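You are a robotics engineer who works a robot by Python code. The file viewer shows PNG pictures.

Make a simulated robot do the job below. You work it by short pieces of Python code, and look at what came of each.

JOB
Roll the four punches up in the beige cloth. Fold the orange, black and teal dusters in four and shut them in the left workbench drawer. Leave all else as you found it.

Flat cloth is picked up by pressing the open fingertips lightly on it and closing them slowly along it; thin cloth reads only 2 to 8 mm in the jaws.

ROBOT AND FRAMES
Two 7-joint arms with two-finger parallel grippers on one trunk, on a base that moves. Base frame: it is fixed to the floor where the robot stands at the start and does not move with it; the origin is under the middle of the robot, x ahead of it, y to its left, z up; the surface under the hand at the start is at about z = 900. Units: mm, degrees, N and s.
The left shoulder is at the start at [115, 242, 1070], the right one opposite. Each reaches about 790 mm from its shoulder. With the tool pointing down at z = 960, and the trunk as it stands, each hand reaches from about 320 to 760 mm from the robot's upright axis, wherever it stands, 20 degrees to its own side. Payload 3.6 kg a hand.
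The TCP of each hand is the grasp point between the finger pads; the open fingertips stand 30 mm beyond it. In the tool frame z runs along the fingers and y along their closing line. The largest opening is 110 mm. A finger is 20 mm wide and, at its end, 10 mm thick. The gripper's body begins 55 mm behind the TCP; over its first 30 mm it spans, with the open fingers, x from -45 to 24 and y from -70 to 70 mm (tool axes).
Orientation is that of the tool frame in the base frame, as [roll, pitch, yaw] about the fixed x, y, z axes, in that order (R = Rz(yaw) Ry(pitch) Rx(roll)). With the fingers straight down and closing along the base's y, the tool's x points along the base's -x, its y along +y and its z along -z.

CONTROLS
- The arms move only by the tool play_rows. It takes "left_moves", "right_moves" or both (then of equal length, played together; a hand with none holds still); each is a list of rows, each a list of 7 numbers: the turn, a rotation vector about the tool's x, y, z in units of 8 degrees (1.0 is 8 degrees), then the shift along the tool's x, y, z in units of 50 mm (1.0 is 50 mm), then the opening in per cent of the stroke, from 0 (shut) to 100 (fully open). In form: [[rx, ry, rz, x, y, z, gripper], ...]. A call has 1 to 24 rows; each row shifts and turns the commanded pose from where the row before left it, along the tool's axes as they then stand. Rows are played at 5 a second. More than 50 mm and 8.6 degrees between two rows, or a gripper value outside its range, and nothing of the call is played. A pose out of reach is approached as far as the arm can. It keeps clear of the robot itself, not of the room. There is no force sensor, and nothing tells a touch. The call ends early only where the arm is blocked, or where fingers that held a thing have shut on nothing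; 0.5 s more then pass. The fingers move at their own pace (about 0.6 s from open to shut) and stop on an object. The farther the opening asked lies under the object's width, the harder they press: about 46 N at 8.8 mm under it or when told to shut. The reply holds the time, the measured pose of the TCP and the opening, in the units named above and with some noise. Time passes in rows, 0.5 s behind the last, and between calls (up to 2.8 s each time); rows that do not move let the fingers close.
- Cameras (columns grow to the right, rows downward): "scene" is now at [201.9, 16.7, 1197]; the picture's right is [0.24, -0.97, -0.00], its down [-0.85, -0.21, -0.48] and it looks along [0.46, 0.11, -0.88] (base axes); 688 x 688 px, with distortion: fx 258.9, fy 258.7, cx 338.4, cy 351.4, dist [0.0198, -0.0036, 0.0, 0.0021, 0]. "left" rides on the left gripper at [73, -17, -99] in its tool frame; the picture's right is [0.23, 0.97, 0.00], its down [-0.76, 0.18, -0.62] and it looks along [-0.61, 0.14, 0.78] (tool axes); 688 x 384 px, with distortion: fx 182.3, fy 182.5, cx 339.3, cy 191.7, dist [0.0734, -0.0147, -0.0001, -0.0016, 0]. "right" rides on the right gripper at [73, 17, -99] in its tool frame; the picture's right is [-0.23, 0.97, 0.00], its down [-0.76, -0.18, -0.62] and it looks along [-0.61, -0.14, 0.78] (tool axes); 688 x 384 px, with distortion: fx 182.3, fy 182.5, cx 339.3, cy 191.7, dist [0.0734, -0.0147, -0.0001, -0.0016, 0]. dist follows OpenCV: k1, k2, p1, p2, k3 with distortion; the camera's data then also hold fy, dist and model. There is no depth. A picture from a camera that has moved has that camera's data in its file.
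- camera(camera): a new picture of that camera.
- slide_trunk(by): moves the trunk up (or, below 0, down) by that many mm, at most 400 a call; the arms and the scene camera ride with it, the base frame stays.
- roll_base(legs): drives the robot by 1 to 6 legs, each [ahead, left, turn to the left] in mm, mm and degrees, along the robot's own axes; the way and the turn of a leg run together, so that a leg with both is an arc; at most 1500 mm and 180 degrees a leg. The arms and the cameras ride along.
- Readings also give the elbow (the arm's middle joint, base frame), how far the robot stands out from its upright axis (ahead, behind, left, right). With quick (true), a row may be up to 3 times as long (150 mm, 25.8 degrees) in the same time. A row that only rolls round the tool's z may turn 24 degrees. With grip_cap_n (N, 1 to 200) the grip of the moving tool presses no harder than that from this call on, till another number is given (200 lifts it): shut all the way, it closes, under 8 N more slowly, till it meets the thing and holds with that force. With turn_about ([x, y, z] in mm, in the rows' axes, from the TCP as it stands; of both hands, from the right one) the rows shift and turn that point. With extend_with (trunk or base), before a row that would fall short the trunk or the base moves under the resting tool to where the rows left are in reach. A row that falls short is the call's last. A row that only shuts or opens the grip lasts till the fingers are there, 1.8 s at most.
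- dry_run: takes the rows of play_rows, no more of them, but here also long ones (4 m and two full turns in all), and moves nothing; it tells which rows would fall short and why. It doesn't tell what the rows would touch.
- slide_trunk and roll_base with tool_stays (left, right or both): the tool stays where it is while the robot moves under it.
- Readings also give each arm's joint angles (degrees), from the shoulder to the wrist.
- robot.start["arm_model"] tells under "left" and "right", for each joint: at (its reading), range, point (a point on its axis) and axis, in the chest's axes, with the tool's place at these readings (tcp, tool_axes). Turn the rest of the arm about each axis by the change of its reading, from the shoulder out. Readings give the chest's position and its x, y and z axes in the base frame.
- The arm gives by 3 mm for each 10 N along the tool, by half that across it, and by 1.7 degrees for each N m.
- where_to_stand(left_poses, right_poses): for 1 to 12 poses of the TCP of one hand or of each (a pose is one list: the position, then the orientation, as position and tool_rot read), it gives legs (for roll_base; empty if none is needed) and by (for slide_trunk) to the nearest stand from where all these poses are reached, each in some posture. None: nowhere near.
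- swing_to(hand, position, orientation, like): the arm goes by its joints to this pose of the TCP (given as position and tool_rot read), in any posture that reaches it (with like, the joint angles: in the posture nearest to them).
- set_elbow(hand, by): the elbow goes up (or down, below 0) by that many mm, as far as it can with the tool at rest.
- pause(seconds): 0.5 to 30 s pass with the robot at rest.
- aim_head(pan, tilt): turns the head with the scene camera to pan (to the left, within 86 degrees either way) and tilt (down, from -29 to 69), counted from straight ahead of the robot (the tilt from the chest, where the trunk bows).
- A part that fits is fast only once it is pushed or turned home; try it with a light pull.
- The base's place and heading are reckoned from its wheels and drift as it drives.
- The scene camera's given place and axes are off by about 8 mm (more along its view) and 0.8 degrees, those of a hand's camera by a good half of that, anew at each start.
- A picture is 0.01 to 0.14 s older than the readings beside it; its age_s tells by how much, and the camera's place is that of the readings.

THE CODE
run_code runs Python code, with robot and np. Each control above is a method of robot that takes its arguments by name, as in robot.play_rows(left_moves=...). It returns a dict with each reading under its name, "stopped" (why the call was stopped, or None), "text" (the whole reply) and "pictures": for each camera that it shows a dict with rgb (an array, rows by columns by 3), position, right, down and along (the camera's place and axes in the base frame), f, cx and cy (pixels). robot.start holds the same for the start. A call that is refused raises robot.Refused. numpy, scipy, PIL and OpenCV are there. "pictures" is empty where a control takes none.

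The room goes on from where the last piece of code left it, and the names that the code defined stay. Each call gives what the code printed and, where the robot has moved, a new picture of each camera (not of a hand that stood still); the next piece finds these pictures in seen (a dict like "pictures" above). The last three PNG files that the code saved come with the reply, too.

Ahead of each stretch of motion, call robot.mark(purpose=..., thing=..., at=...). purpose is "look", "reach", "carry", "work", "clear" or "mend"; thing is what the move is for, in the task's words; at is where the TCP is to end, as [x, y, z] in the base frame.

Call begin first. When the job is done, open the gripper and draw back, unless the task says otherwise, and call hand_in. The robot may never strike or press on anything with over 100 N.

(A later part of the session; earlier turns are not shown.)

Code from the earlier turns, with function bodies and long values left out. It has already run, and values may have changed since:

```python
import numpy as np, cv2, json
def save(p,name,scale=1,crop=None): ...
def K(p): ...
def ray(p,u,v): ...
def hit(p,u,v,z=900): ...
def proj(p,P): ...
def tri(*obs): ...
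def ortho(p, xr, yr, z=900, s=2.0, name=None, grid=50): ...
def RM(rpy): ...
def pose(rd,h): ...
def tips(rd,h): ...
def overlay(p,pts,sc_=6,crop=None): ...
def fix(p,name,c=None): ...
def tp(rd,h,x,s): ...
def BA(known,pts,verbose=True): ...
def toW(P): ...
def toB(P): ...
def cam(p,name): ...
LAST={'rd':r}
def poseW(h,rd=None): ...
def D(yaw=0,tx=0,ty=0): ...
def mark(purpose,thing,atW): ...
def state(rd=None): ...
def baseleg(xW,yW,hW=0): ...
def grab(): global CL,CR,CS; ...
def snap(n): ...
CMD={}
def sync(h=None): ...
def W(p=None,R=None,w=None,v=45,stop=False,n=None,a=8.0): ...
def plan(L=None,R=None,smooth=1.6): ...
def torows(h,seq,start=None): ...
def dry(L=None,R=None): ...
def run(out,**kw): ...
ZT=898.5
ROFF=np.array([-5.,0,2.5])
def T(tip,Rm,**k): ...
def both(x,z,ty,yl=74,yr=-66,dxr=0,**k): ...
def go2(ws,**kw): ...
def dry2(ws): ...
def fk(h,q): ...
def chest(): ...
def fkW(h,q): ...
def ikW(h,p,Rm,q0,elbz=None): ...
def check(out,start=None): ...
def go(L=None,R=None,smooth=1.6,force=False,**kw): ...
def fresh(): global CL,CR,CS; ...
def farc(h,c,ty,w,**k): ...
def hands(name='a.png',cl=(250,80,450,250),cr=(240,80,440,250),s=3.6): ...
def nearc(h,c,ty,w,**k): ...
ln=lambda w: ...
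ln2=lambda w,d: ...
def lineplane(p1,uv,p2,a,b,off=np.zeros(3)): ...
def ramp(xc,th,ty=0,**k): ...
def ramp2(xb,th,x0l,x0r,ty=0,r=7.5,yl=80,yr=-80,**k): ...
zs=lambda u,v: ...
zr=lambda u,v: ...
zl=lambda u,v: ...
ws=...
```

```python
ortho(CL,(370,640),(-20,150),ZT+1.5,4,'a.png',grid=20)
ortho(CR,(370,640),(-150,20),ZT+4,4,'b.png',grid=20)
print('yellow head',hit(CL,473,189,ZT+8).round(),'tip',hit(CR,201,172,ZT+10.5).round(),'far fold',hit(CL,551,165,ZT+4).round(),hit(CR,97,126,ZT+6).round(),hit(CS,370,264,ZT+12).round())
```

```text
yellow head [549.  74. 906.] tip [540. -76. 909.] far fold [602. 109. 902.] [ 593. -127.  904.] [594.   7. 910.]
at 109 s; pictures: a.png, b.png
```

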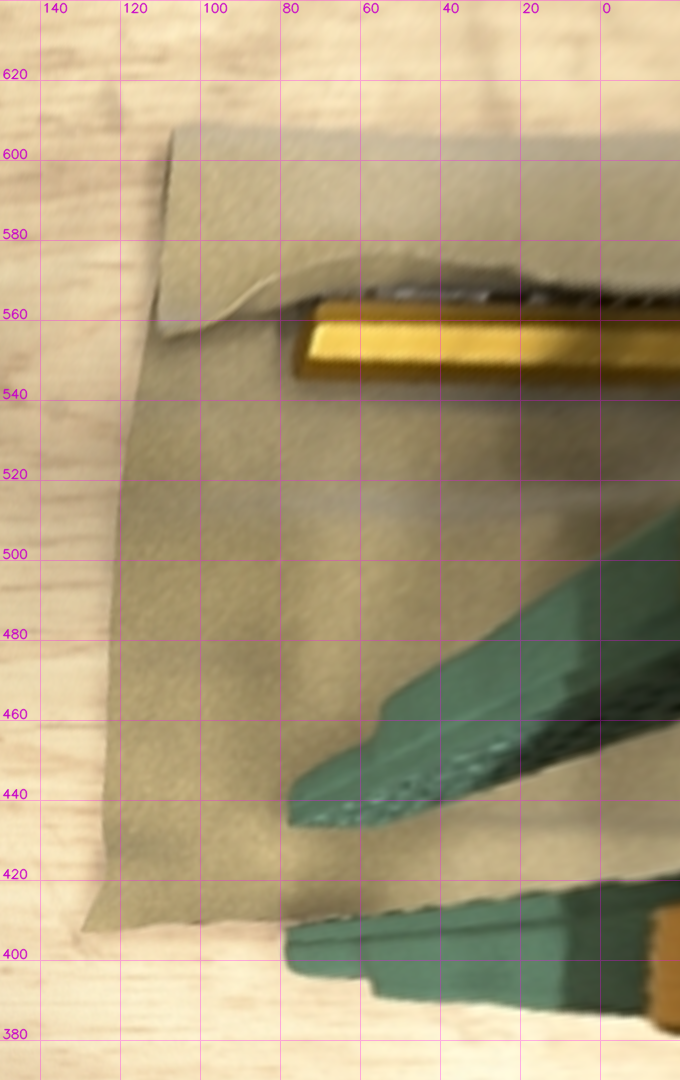

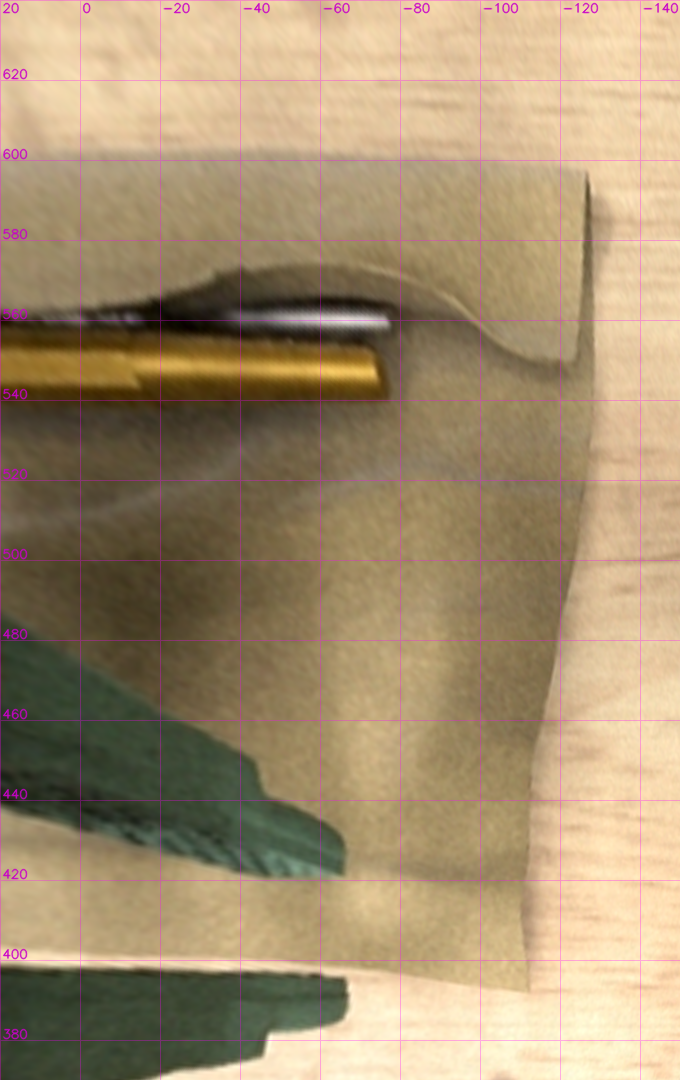

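```python
go(L=[T([417,82,907],D(-90,0,-2),w=21,v=14),T([417,82,898],D(-90,0,-2),v=6)],R=[T([405,-70,910],D(90,0,-2),w=21,v=14),T([405,-70,900.5],D(90,0,-2),v=6)])
mark('work','beige cloth round the punches',[652,76,938])
go(L=[T([417+d,82,898],D(-90,0,-2),w=w,n=1) for d,w in((1,16),(2,11),(3,6),(4,0))]+[W(n=2)],R=[T([405+d,-70,900.5],D(90,0,-2),w=w,n=1) for d,w in((1,16),(2,11),(3,6),(4,0))]+[W(n=2)],smooth=0.01)
def arc(th,ty,Ll,Lr,yl,yr,xb=549,r=7.5,**k):
    out=[];t=np.radians(th)
    for h,L0,y,xb_ in(('left',Ll,yl,xb),('right',Lr,yr,xb-3)):
        L_=L0-r*t; tip=np.array([xb_-r*np.sin(t)-L_*np.cos(t),y,ZT+1.5+r*(1-np.cos(t))+L_*np.sin(t)])
        out.append(T(tip+(ROFF if h=='right' else 0),D(-90 if h=='left' else 90,0,ty),**k))
    return tuple(out)
ws=[arc(th,ty,126,129,82-th/25,-70-th/22,v=24) for th,ty in((18,-2),(45,0),(75,3),(105,6),(135,9),(160,10))]
go2(ws)
fresh()
hands(cl=(170,60,470,240),cr=(220,50,520,230),s=2.4); save(CS,'b.png',6,(275,195,465,315))
```

```text
left [415.8  82.1 929.5] err [-0.1  0.1  1.5] rot 0.4 w 20.2 rows 3 q [116, 31, -91, 124, 132, -107, 38]
right [403.6 -70.6 931.7] err [-0.4 -0.6  1.2] rot 0.2 w 20.1 rows 3 q [109, 26, -84, 124, -124, 117, 148]
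left [419.4  82.1 929.9] err [-0.6  0.1  1.9] rot 0.5 w 1.9 rows 6 q [116, 31, -91, 124, 132, -108, 37]
right [407.  -70.3 932.2] err [-1.  -0.3  1.7] rot 0.7 w 2.2 rows 6 q [110, 26, -84, 123, -124, 117, 148]
left [650.5  75.6 979.9] err [ 0.1  0.  -0.1] rot 0.1 w 1.8 rows 14 q [115, -1, -90, 30, 152, -136, -6]
right [645.5 -76.7 984.6] err [0.3 0.6 1.1] rot 0.5 w 2.2 rows 14 q [119, -3, -104, 30, -112, 130, 76]
at 115 s; pictures: scene, right, left, a.png, b.png
```

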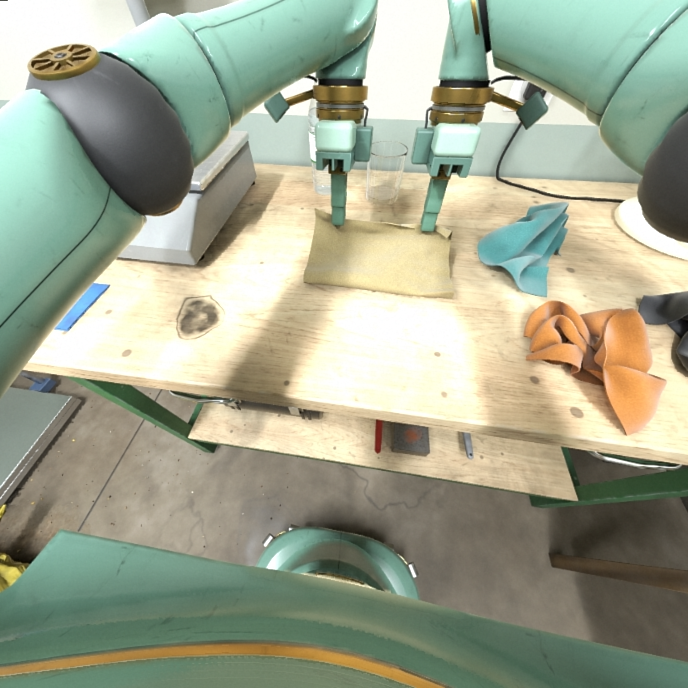

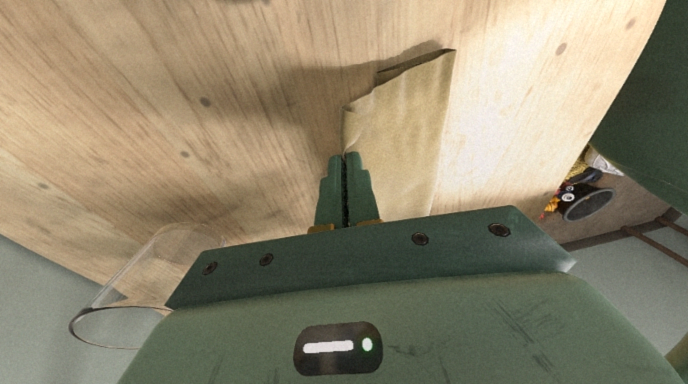

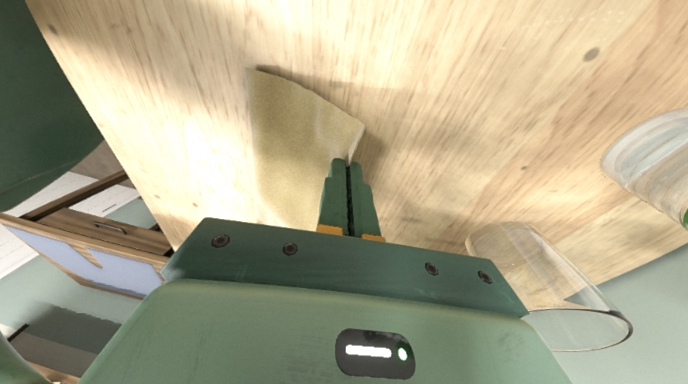

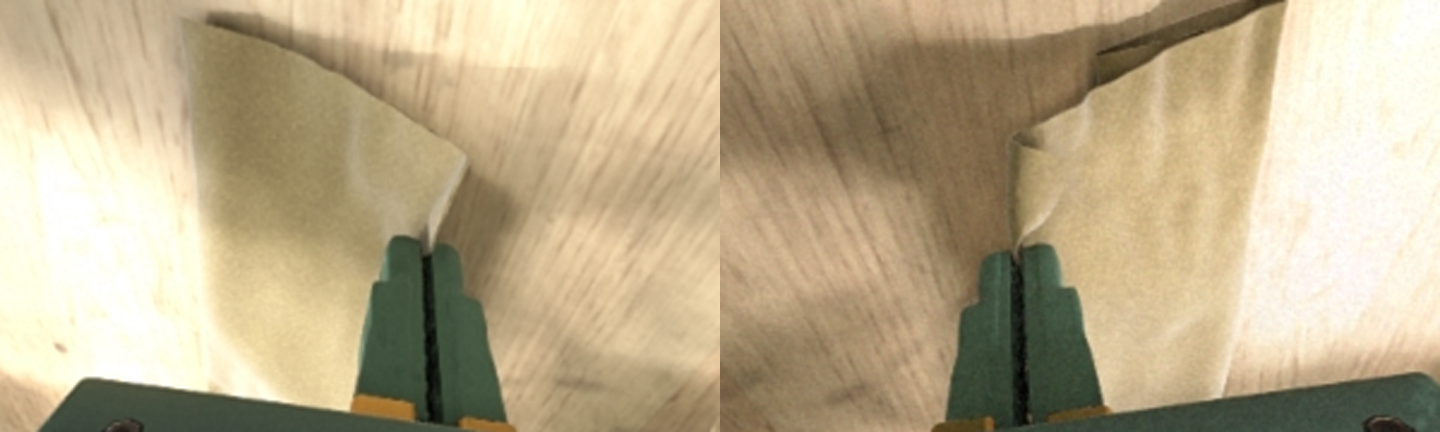

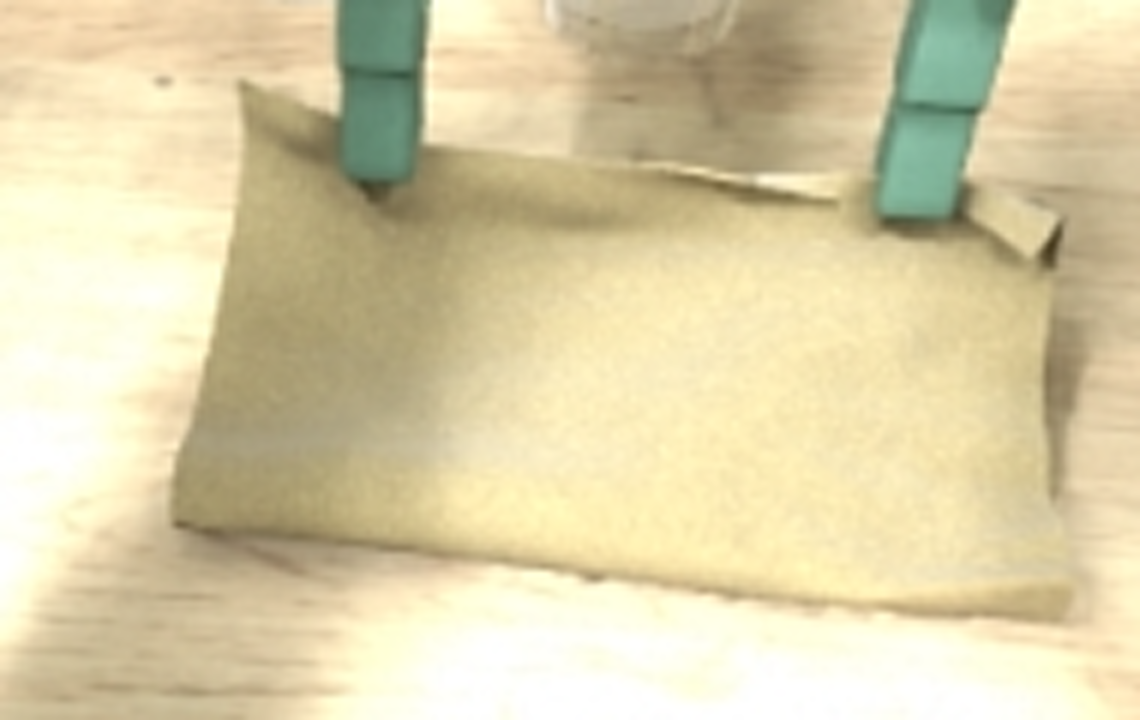

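```python
go2([both(654,925,8,yl=76,yr=-77,dxr=0,v=14),both(653,905,8,yl=76,yr=-77,v=10,stop=True),both(656,906,8,yl=76,yr=-77,w=14),both(668,912,4,yl=76,yr=-77,w=18,v=10),both(668,940,0,yl=74,yr=-80,v=25)])
mark('reach','rolled punches',[570,6,930])
go(L=[T([630,50,955],D(-90),w=60),T([572,6,945],D(-90),w=84)],R=[T([620,-150,975],D(90),w=30),T([540,-200,1010],D(90),w=40)])
fresh()
ortho(CL,(500,700),(-120,150),ZT+12,4,'a.png',grid=20); ortho(CS,(480,720),(-160,150),ZT+8,3.5,'b.png',grid=20)
```

```text
left [668.7  74.3 969.7] err [ 0.7  0.3 -0.3] rot 0.1 w 18.9 rows 8 q [114, 4, -89, 43, 136, -121, -9]
right [663.3 -80.1 973.3] err [ 0.3 -0.1  0.8] rot 0.5 w 16.3 rows 8 q [118, 4, -99, 44, -114, 115, 91]
left [572.1   6.6 974.2] err [ 0.1  0.6 -0.8] rot 0.3 w 83.8 rows 5 q [118, 8, -91, 73, 140, -115, 14]
right [ 540.9 -199.7 1040.3] err [0.9 0.3 0.3] rot 0.5 w 40.4 rows 5 q [130, 38, -96, 93, -113, 122, 102]
at 119 s; pictures: scene, right, left, a.png, b.png
```

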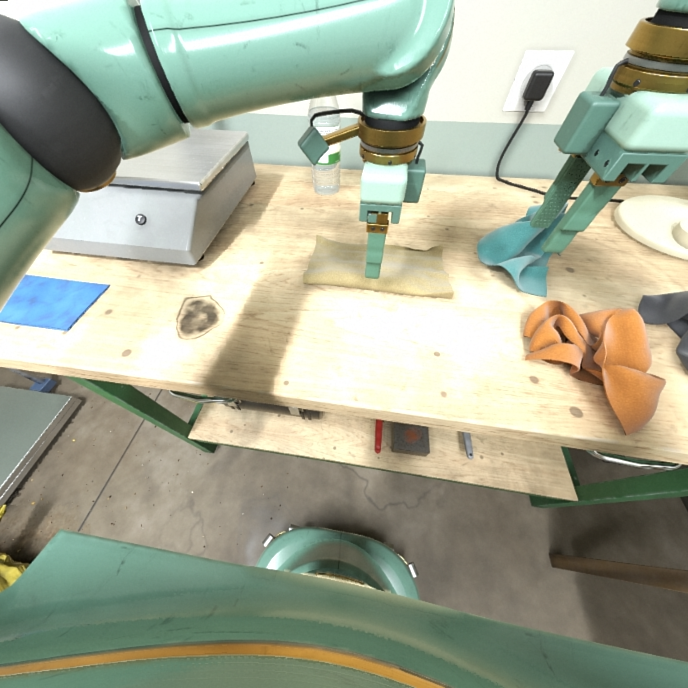

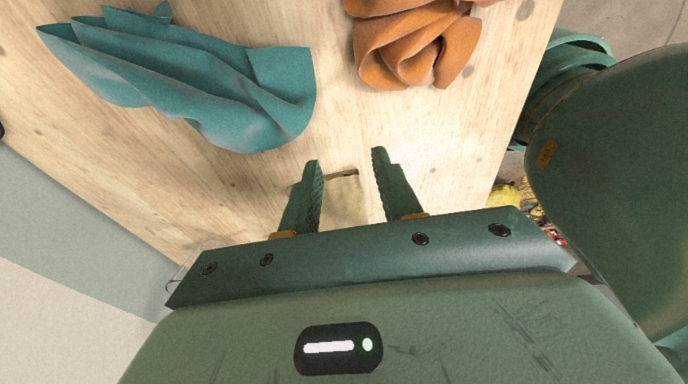

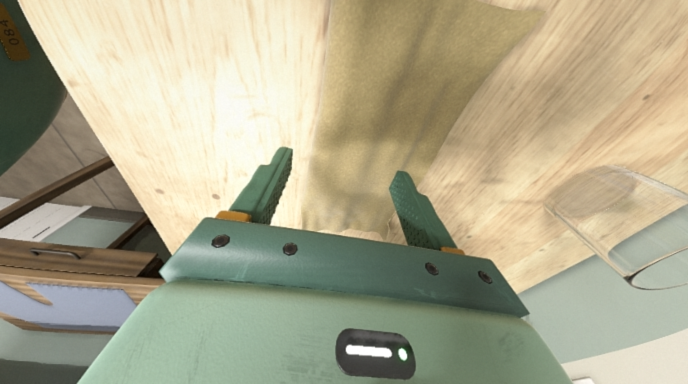

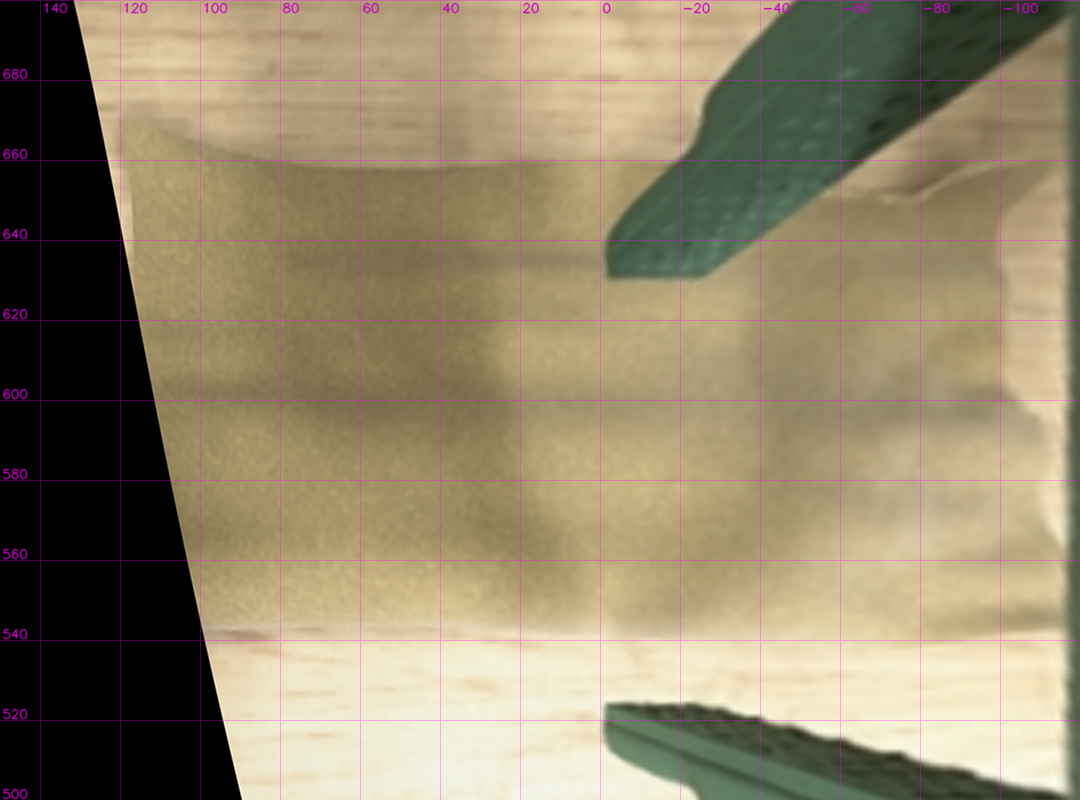

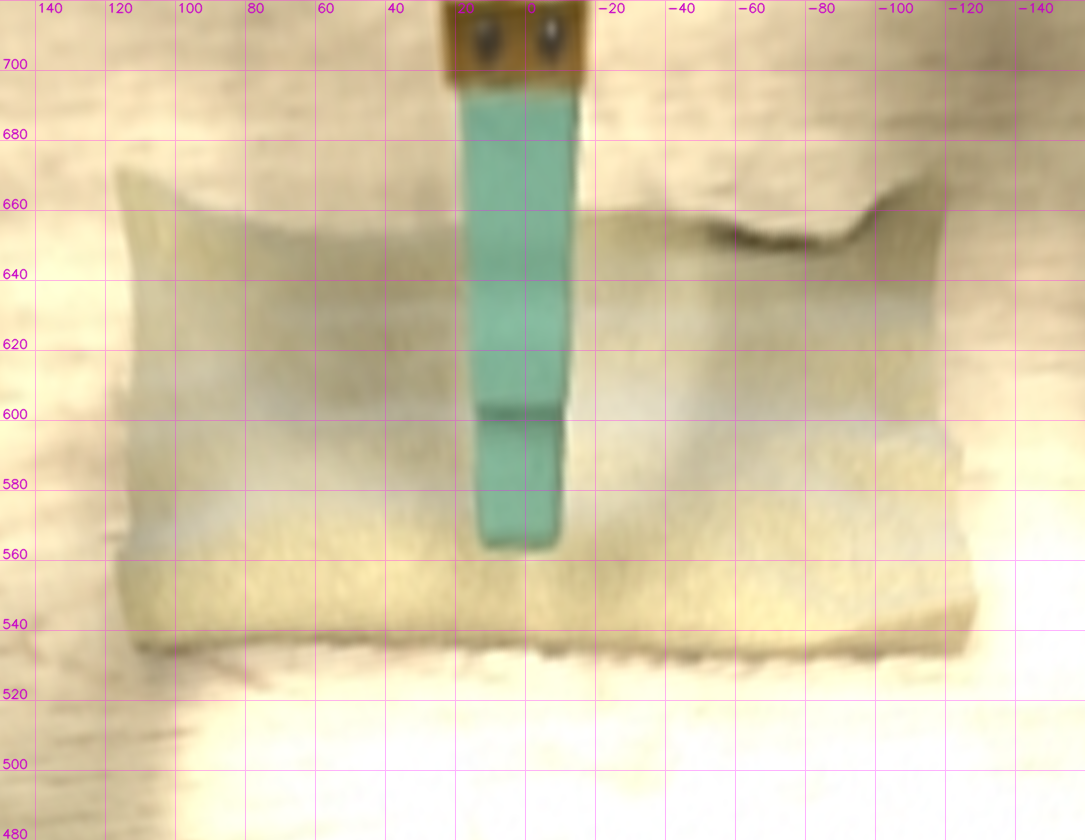

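```python
TEALV=CR
go(L=[T([571,4,915],D(-90),w=74,v=18),T([571,4,901.8],D(-90),v=8)])
go(L=[W(w=60),W(w=0),W(n=3)],grip_cap_n=16)
fresh()
save(CL,'a.png',3,(170,0,560,260)); save(CS,'b.png',6,(275,205,465,315))
```

```text
left [571.    4.3 931.7] err [-0.   0.3 -0.1] rot 0.2 w 74.0 rows 4 q [113, 9, -92, 75, 134, -111, 13]
left [571.    4.  931.6] err [ 0.   0.  -0.2] rot 0.2 w 53.9 rows 5 q [113, 9, -92, 75, 134, -111, 13]
at 122 s; pictures: scene, left, a.png, b.png
```

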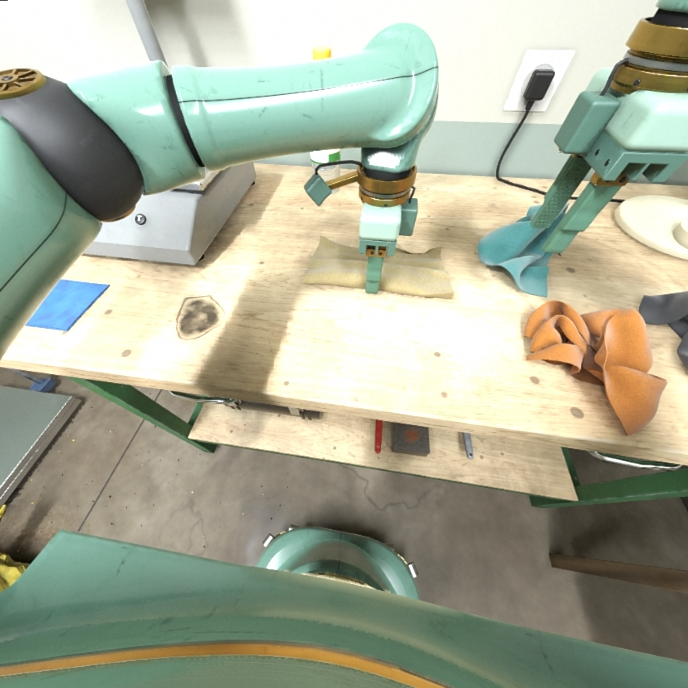

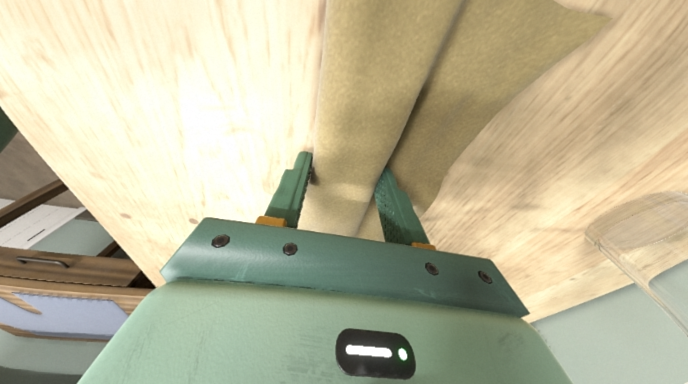

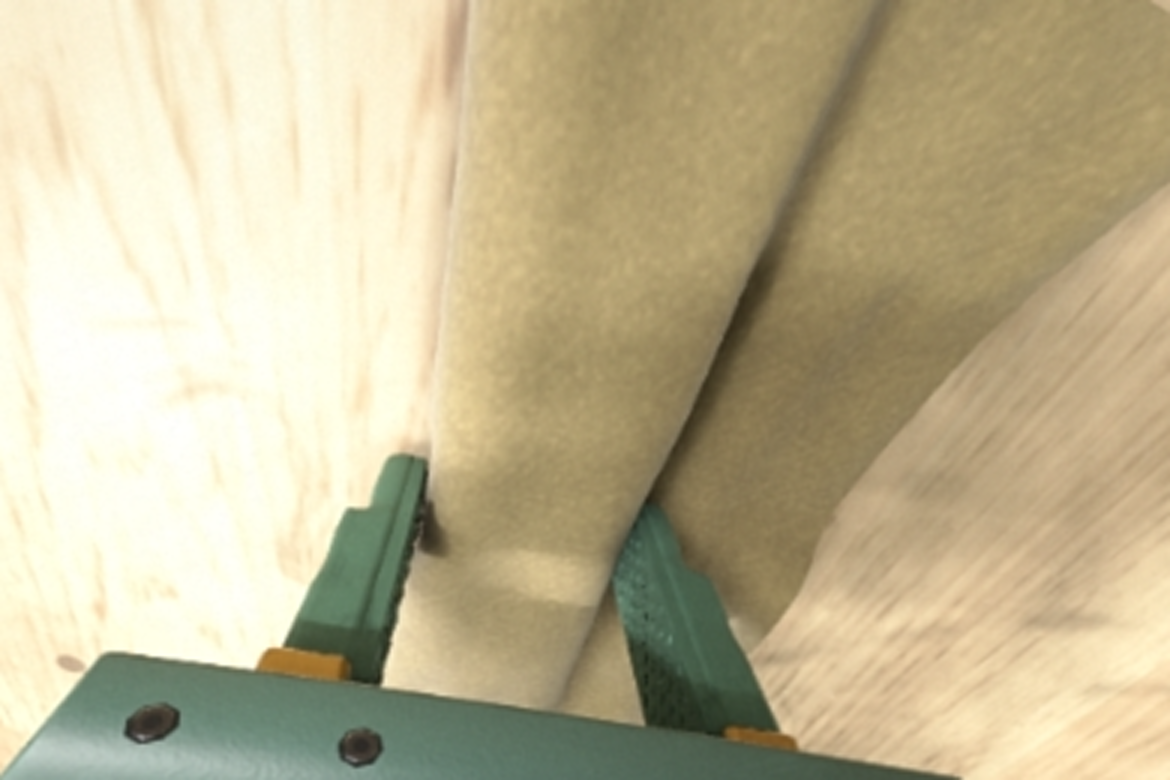

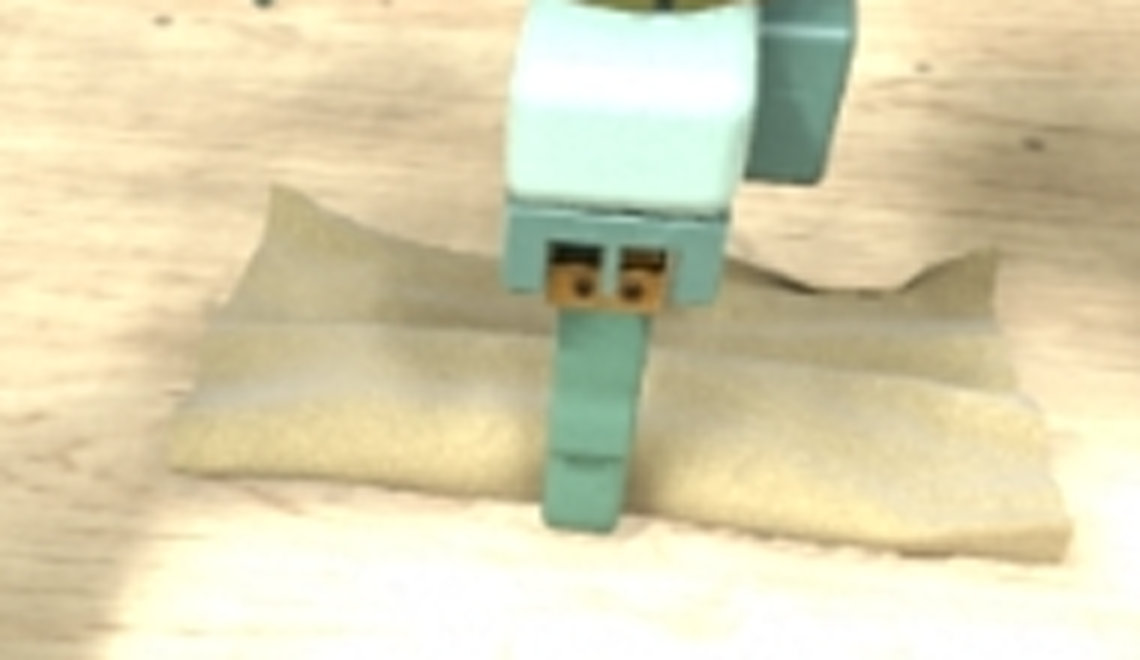

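```python
mark('carry','rolled punches',[455,300,934])
go(L=[T([571,4,922],D(-90),v=6)])
fresh()
save(CS,'b.png',6,(275,195,465,315))
```

```text
NOTE ['stopped in row 4 (left hand): the held thing left the tool; the commanded pose is now the measured one']
STOPPED stopped in row 4 (left hand): the held thing left the tool; the commanded pose is now the measured one
left [571.1   3.7 952.1] yaw,tx,ty [-89.9  -0.2   0.1] w 38.7 q [115, 8, -92, 74, 137, -113, 13] elb [ 427.  255. 1124.]
right [ 540.1 -199.9 1040.5] yaw,tx,ty [90.2 -0.3  0.1] w 40.4 q [130, 38, -96, 93, -113, 123, 102] elb [ 355. -415. 1178.]
t 123.8 stopped stopped in row 4 (left hand): the held thing left the tool; the commanded pose is now the measured one base [-38.2, -136.2, -6.3] chest [  99.   -2. 1075.]
Traceback (most recent call last):
  File "code66", line 3, in <module>
    go(L=[T([571,4,922],D(-90),v=6)])
    ~~^^^^^^^^^^^^^^^^^^^^^^^^^^^^^^^
  File "code30", line 11, in go
    return run(out,**kw)
  File "code11", line 12, in run
    print('STOPPED',rd['stopped']); sync(); state(); raise RuntimeError('stopped')
                                                     ^^^^^^^^^^^^^^^^^^^^^^^^^^^^^
RuntimeError: stopped
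at 124 s; pictures: scene, left
```

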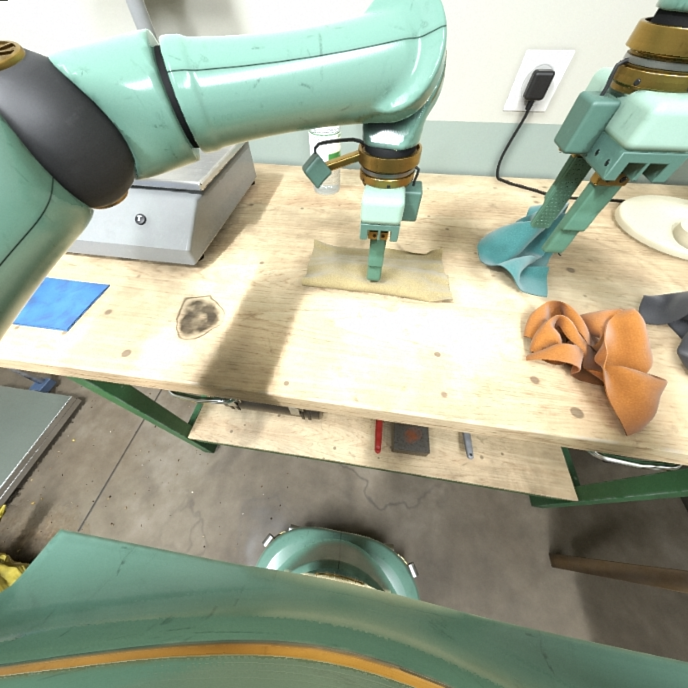

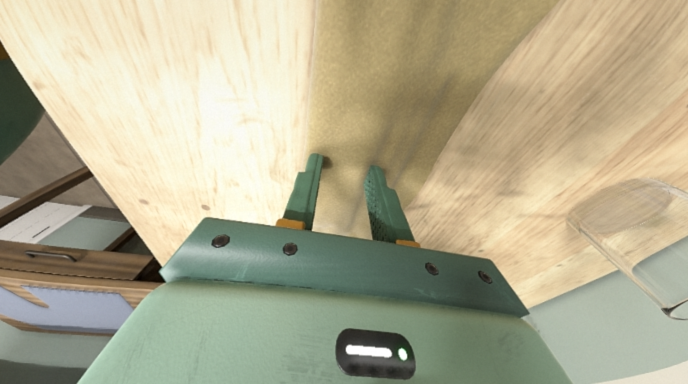

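```python
fresh()
print(LAST['rd']['left_gripper_width'])
ortho(CS,(480,720),(-160,150),ZT+8,3.5,'a.png',grid=20); save(CS,'b.png',6,(275,205,465,315)); save(CR,'c.png',7,(260,140,400,240))
```

```text
38.7
at 126 s; pictures: a.png, b.png, c.png
```

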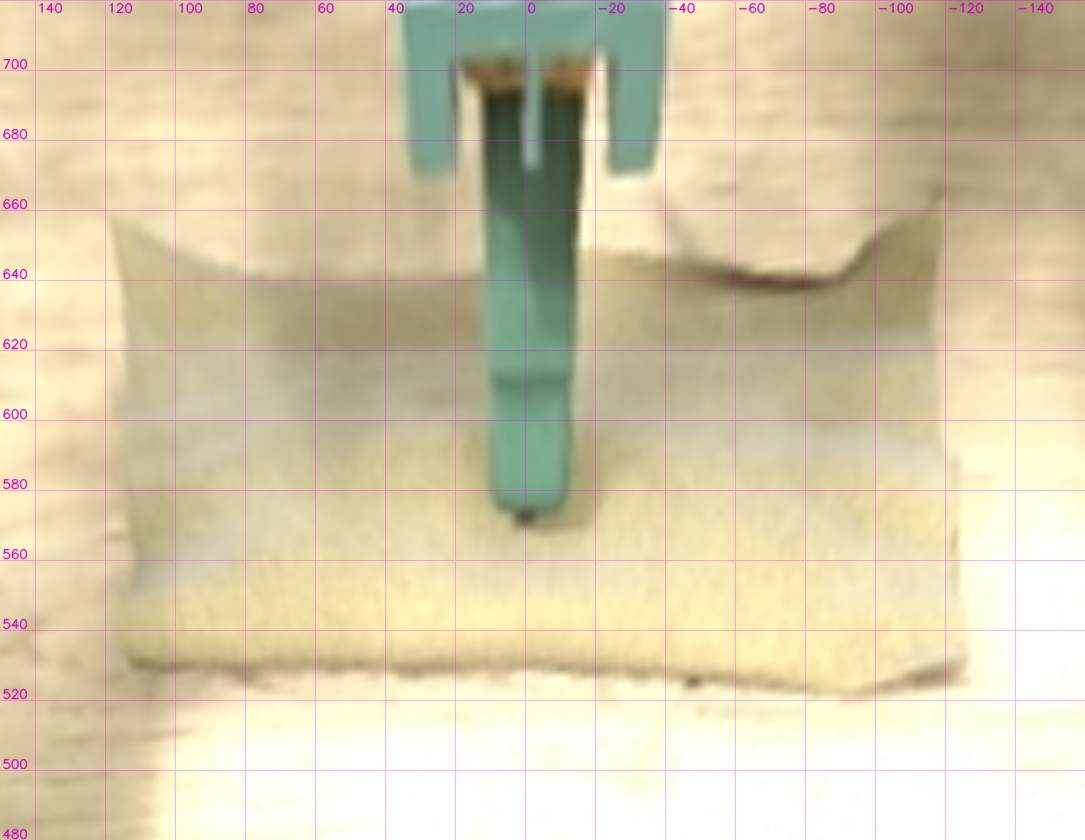

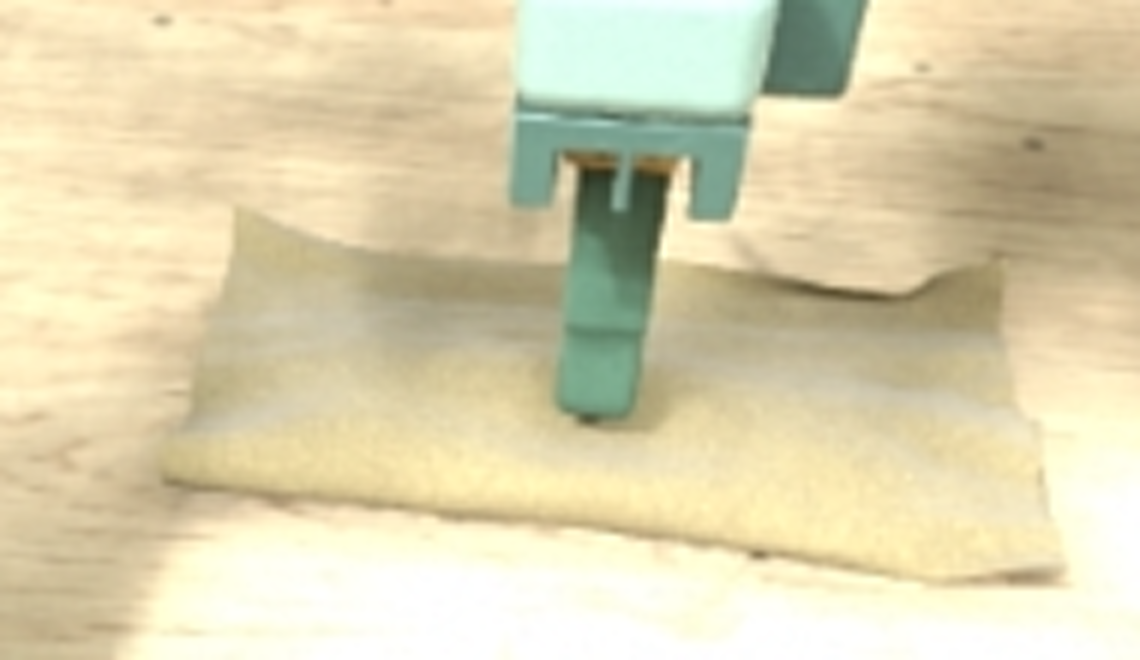

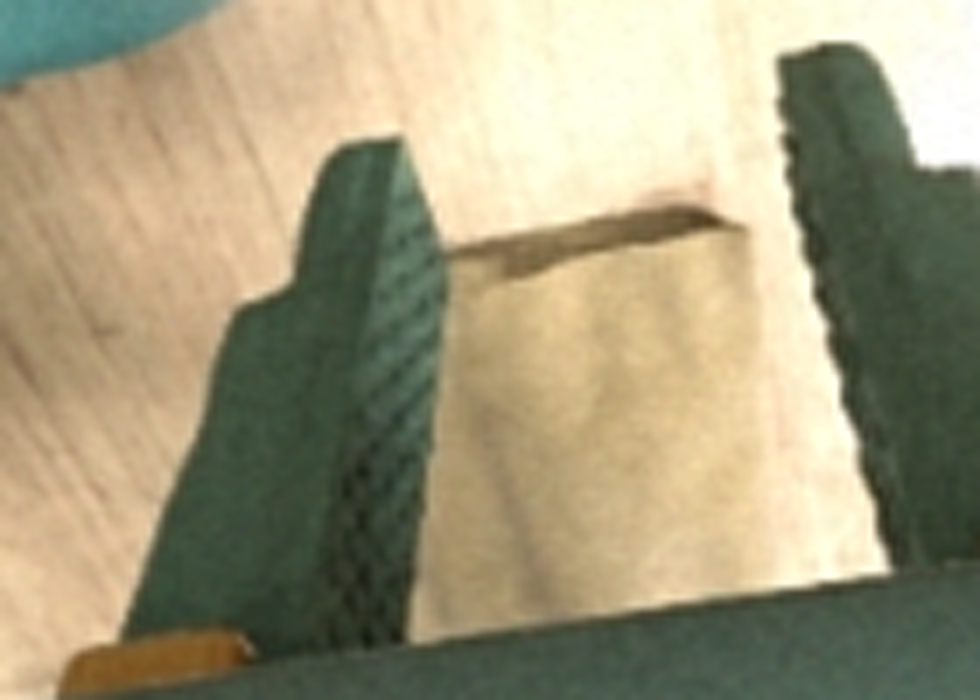

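```python
rd=robot.camera(camera='left'); print(rd['left_gripper_width'],rd['left_position']); LAST['rd']=rd
CL=cam(rd['pictures']['left'],'left')
save(CL,'a.png',3.4,(220,0,560,260))
ortho(CL,(500,700),(-120,150),ZT+12,4,'b.png',grid=20)
```

```text
Traceback (most recent call last):
  File "code68", line 2, in <module>
    rd=robot.camera(camera='left'); print(rd['left_gripper_width'],rd['left_position']); LAST['rd']=rd
                                          ~~^^^^^^^^^^^^^^^^^^^^^^
KeyError: 'left_gripper_width'
at 126 s; pictures: none, as the robot has not moved
```

```python
CL=cam(rd['pictures']['left'],'left'); print(rd['text'])
save(CL,'a.png',3.4,(220,0,560,260))
ortho(CL,(500,700),(-120,150),ZT+12,4,'b.png',grid=20)
```

```text
taken
at 126 s; pictures: a.png, b.png
```

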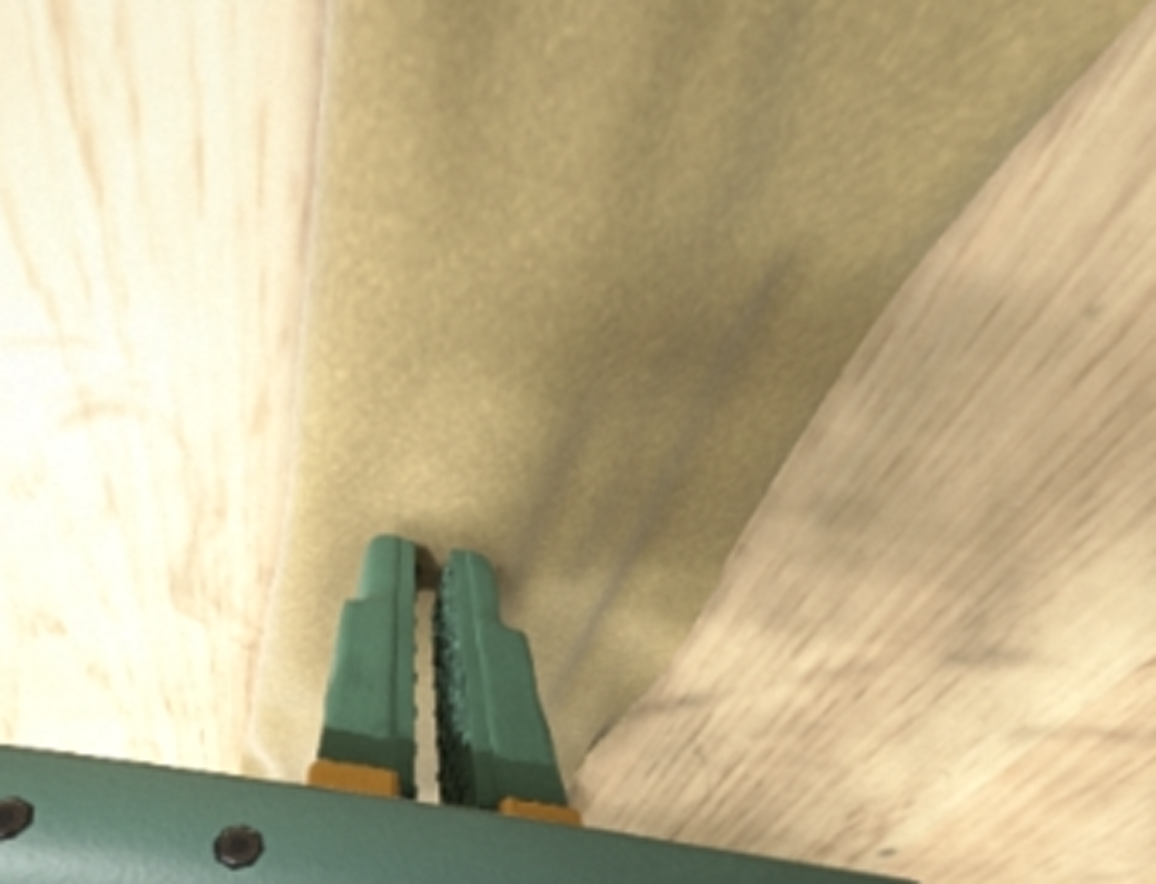

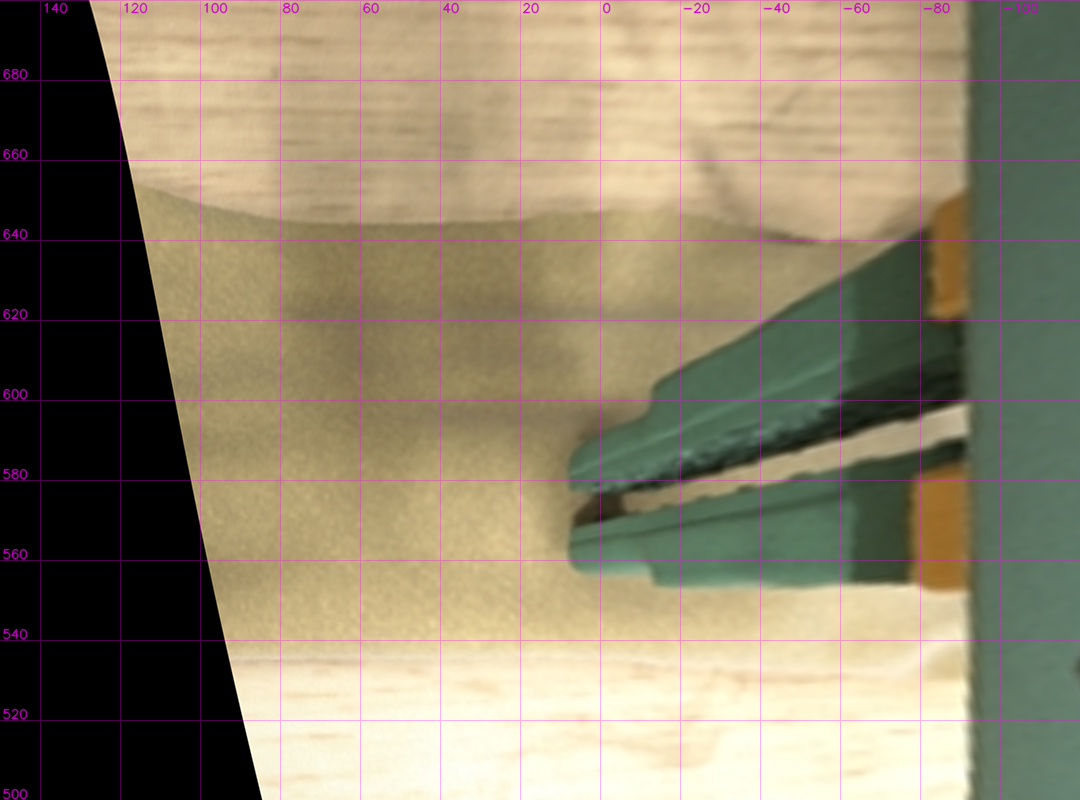

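```python
sync('left'); CMD['left']=(CMD['left'][0],CMD['left'][1],4.)
mark('work','loose end of the beige cloth',[642,0,929])
go(L=[T([590,2,930],D(-90),w=3,v=20),T([624,0,922],D(-90),v=20),T([626,0,906],D(-90),v=12),T([626,0,897.8],D(-90),v=6,stop=True),T([642,0,897.8],D(-90),v=6,stop=True),T([636,0,928],D(-90),w=24,v=18)],grip_cap_n=30)
fresh()
ortho(CS,(480,720),(-160,150),ZT+8,3.5,'a.png',grid=20); ortho(CL,(500,700),(-120,150),ZT+12,4,'b.png',grid=20)
```

```text
left [6.358e+02 1.000e-01 9.581e+02] err [-0.2  0.1  0.1] rot 0.2 w 23.6 rows 11 q [113, -2, -88, 47, 135, -119, 0]
at 129 s; pictures: scene, left, a.png, b.png
```

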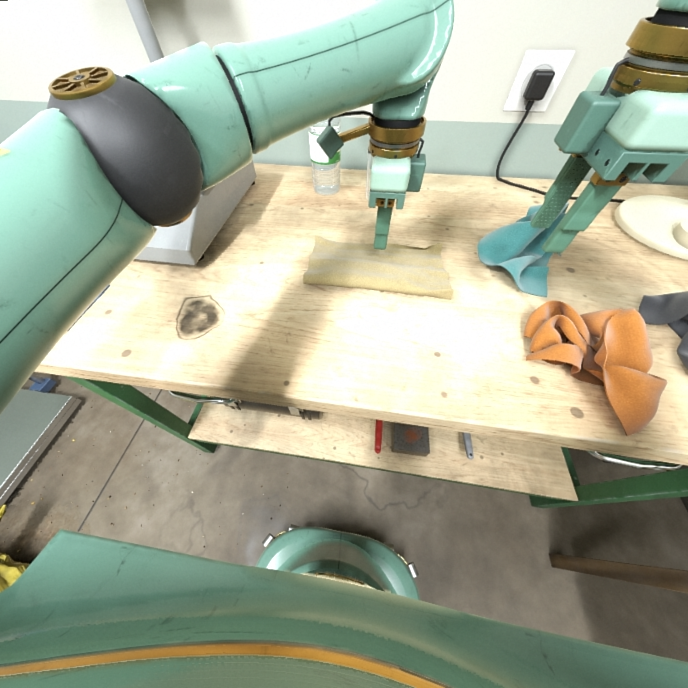

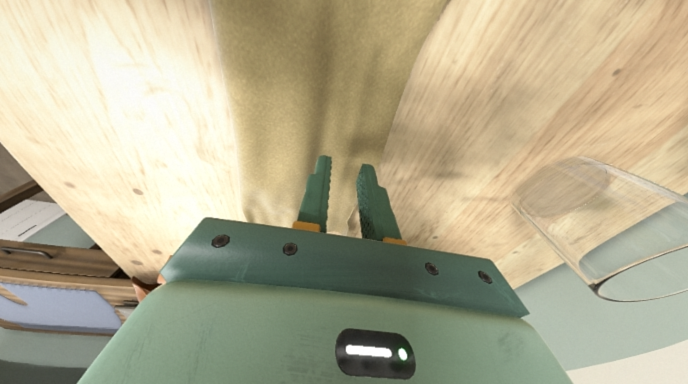

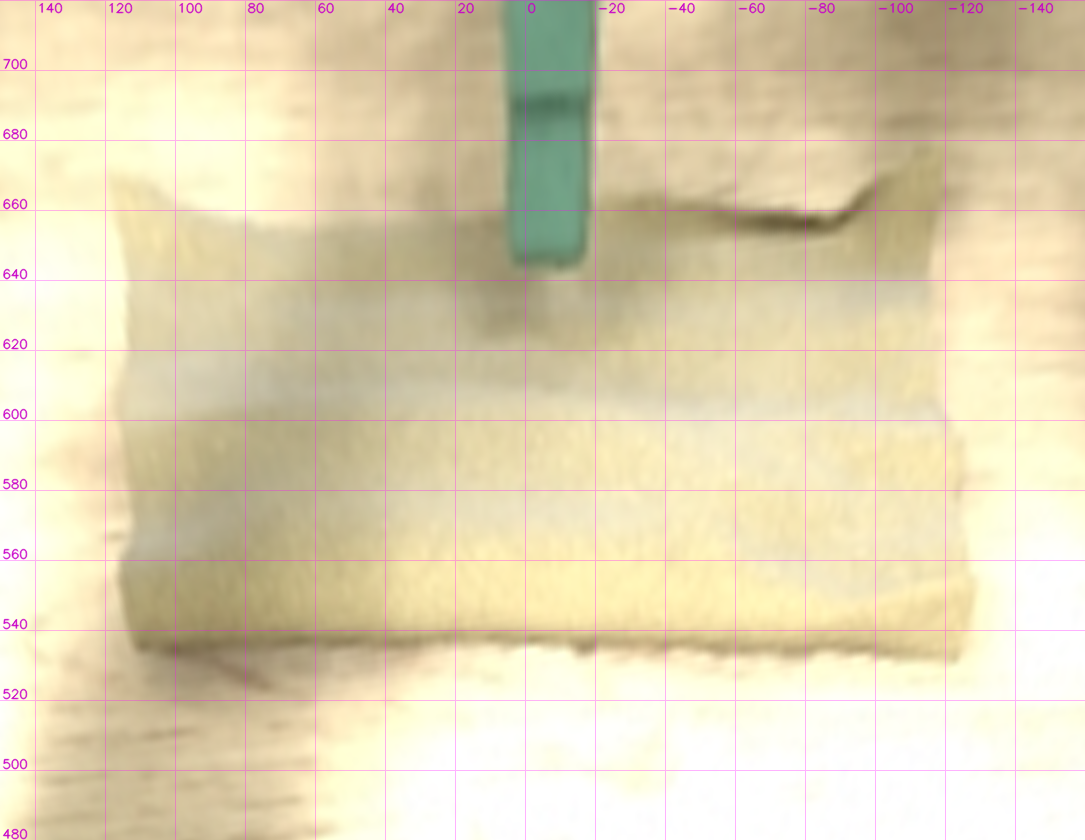

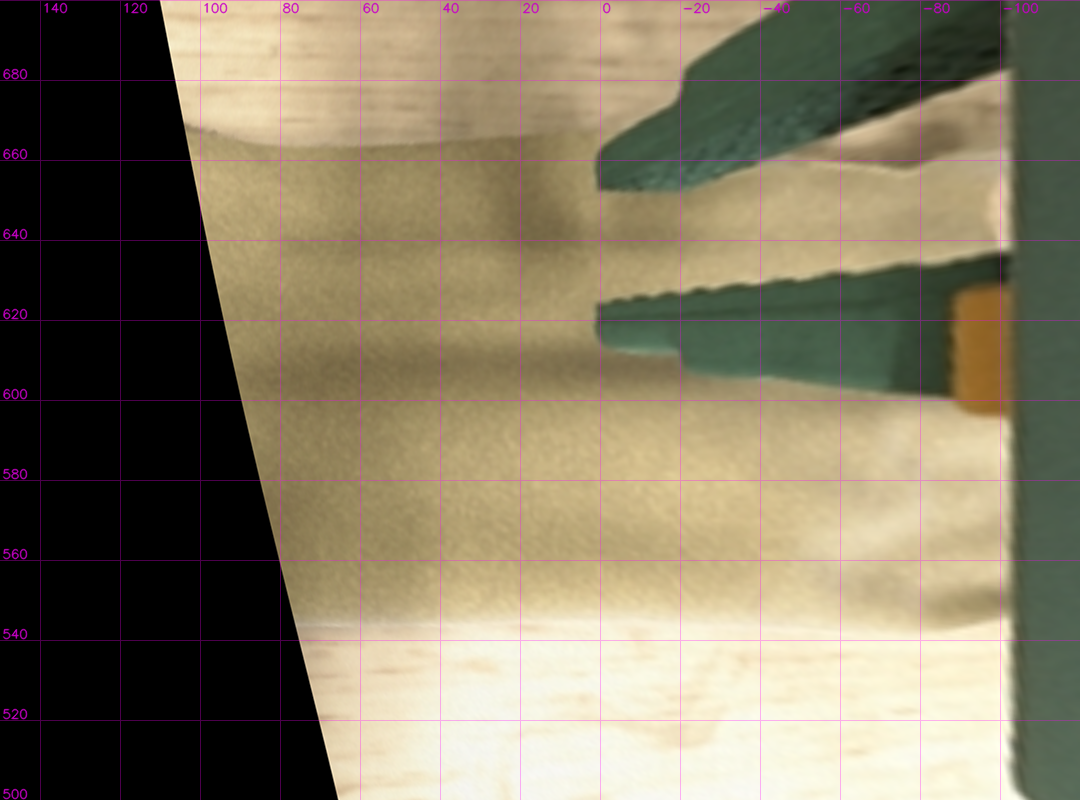

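```python
np.set_printoptions(suppress=True)
mark('work','roll of punches',[470,3,943])
go(L=[T([608,3,926],D(-90),w=22,v=20),T([605,3,912.6],D(-90),v=7,stop=True),T([535,3,912.6],D(-90),v=10)])
fresh()
ortho(CS,(440,700),(-160,150),ZT+8,3.5,'a.png',grid=20); ortho(CL,(460,660),(-120,150),ZT+12,4,'b.png',grid=20)
```

```text
left [534.2   3.5 944.9] err [-0.8  0.5  2.3] rot 0.4 w 20.2 rows 11 q [115, 12, -91, 85, 136, -111, 20]
at 132 s; pictures: scene, left, a.png, b.png
```

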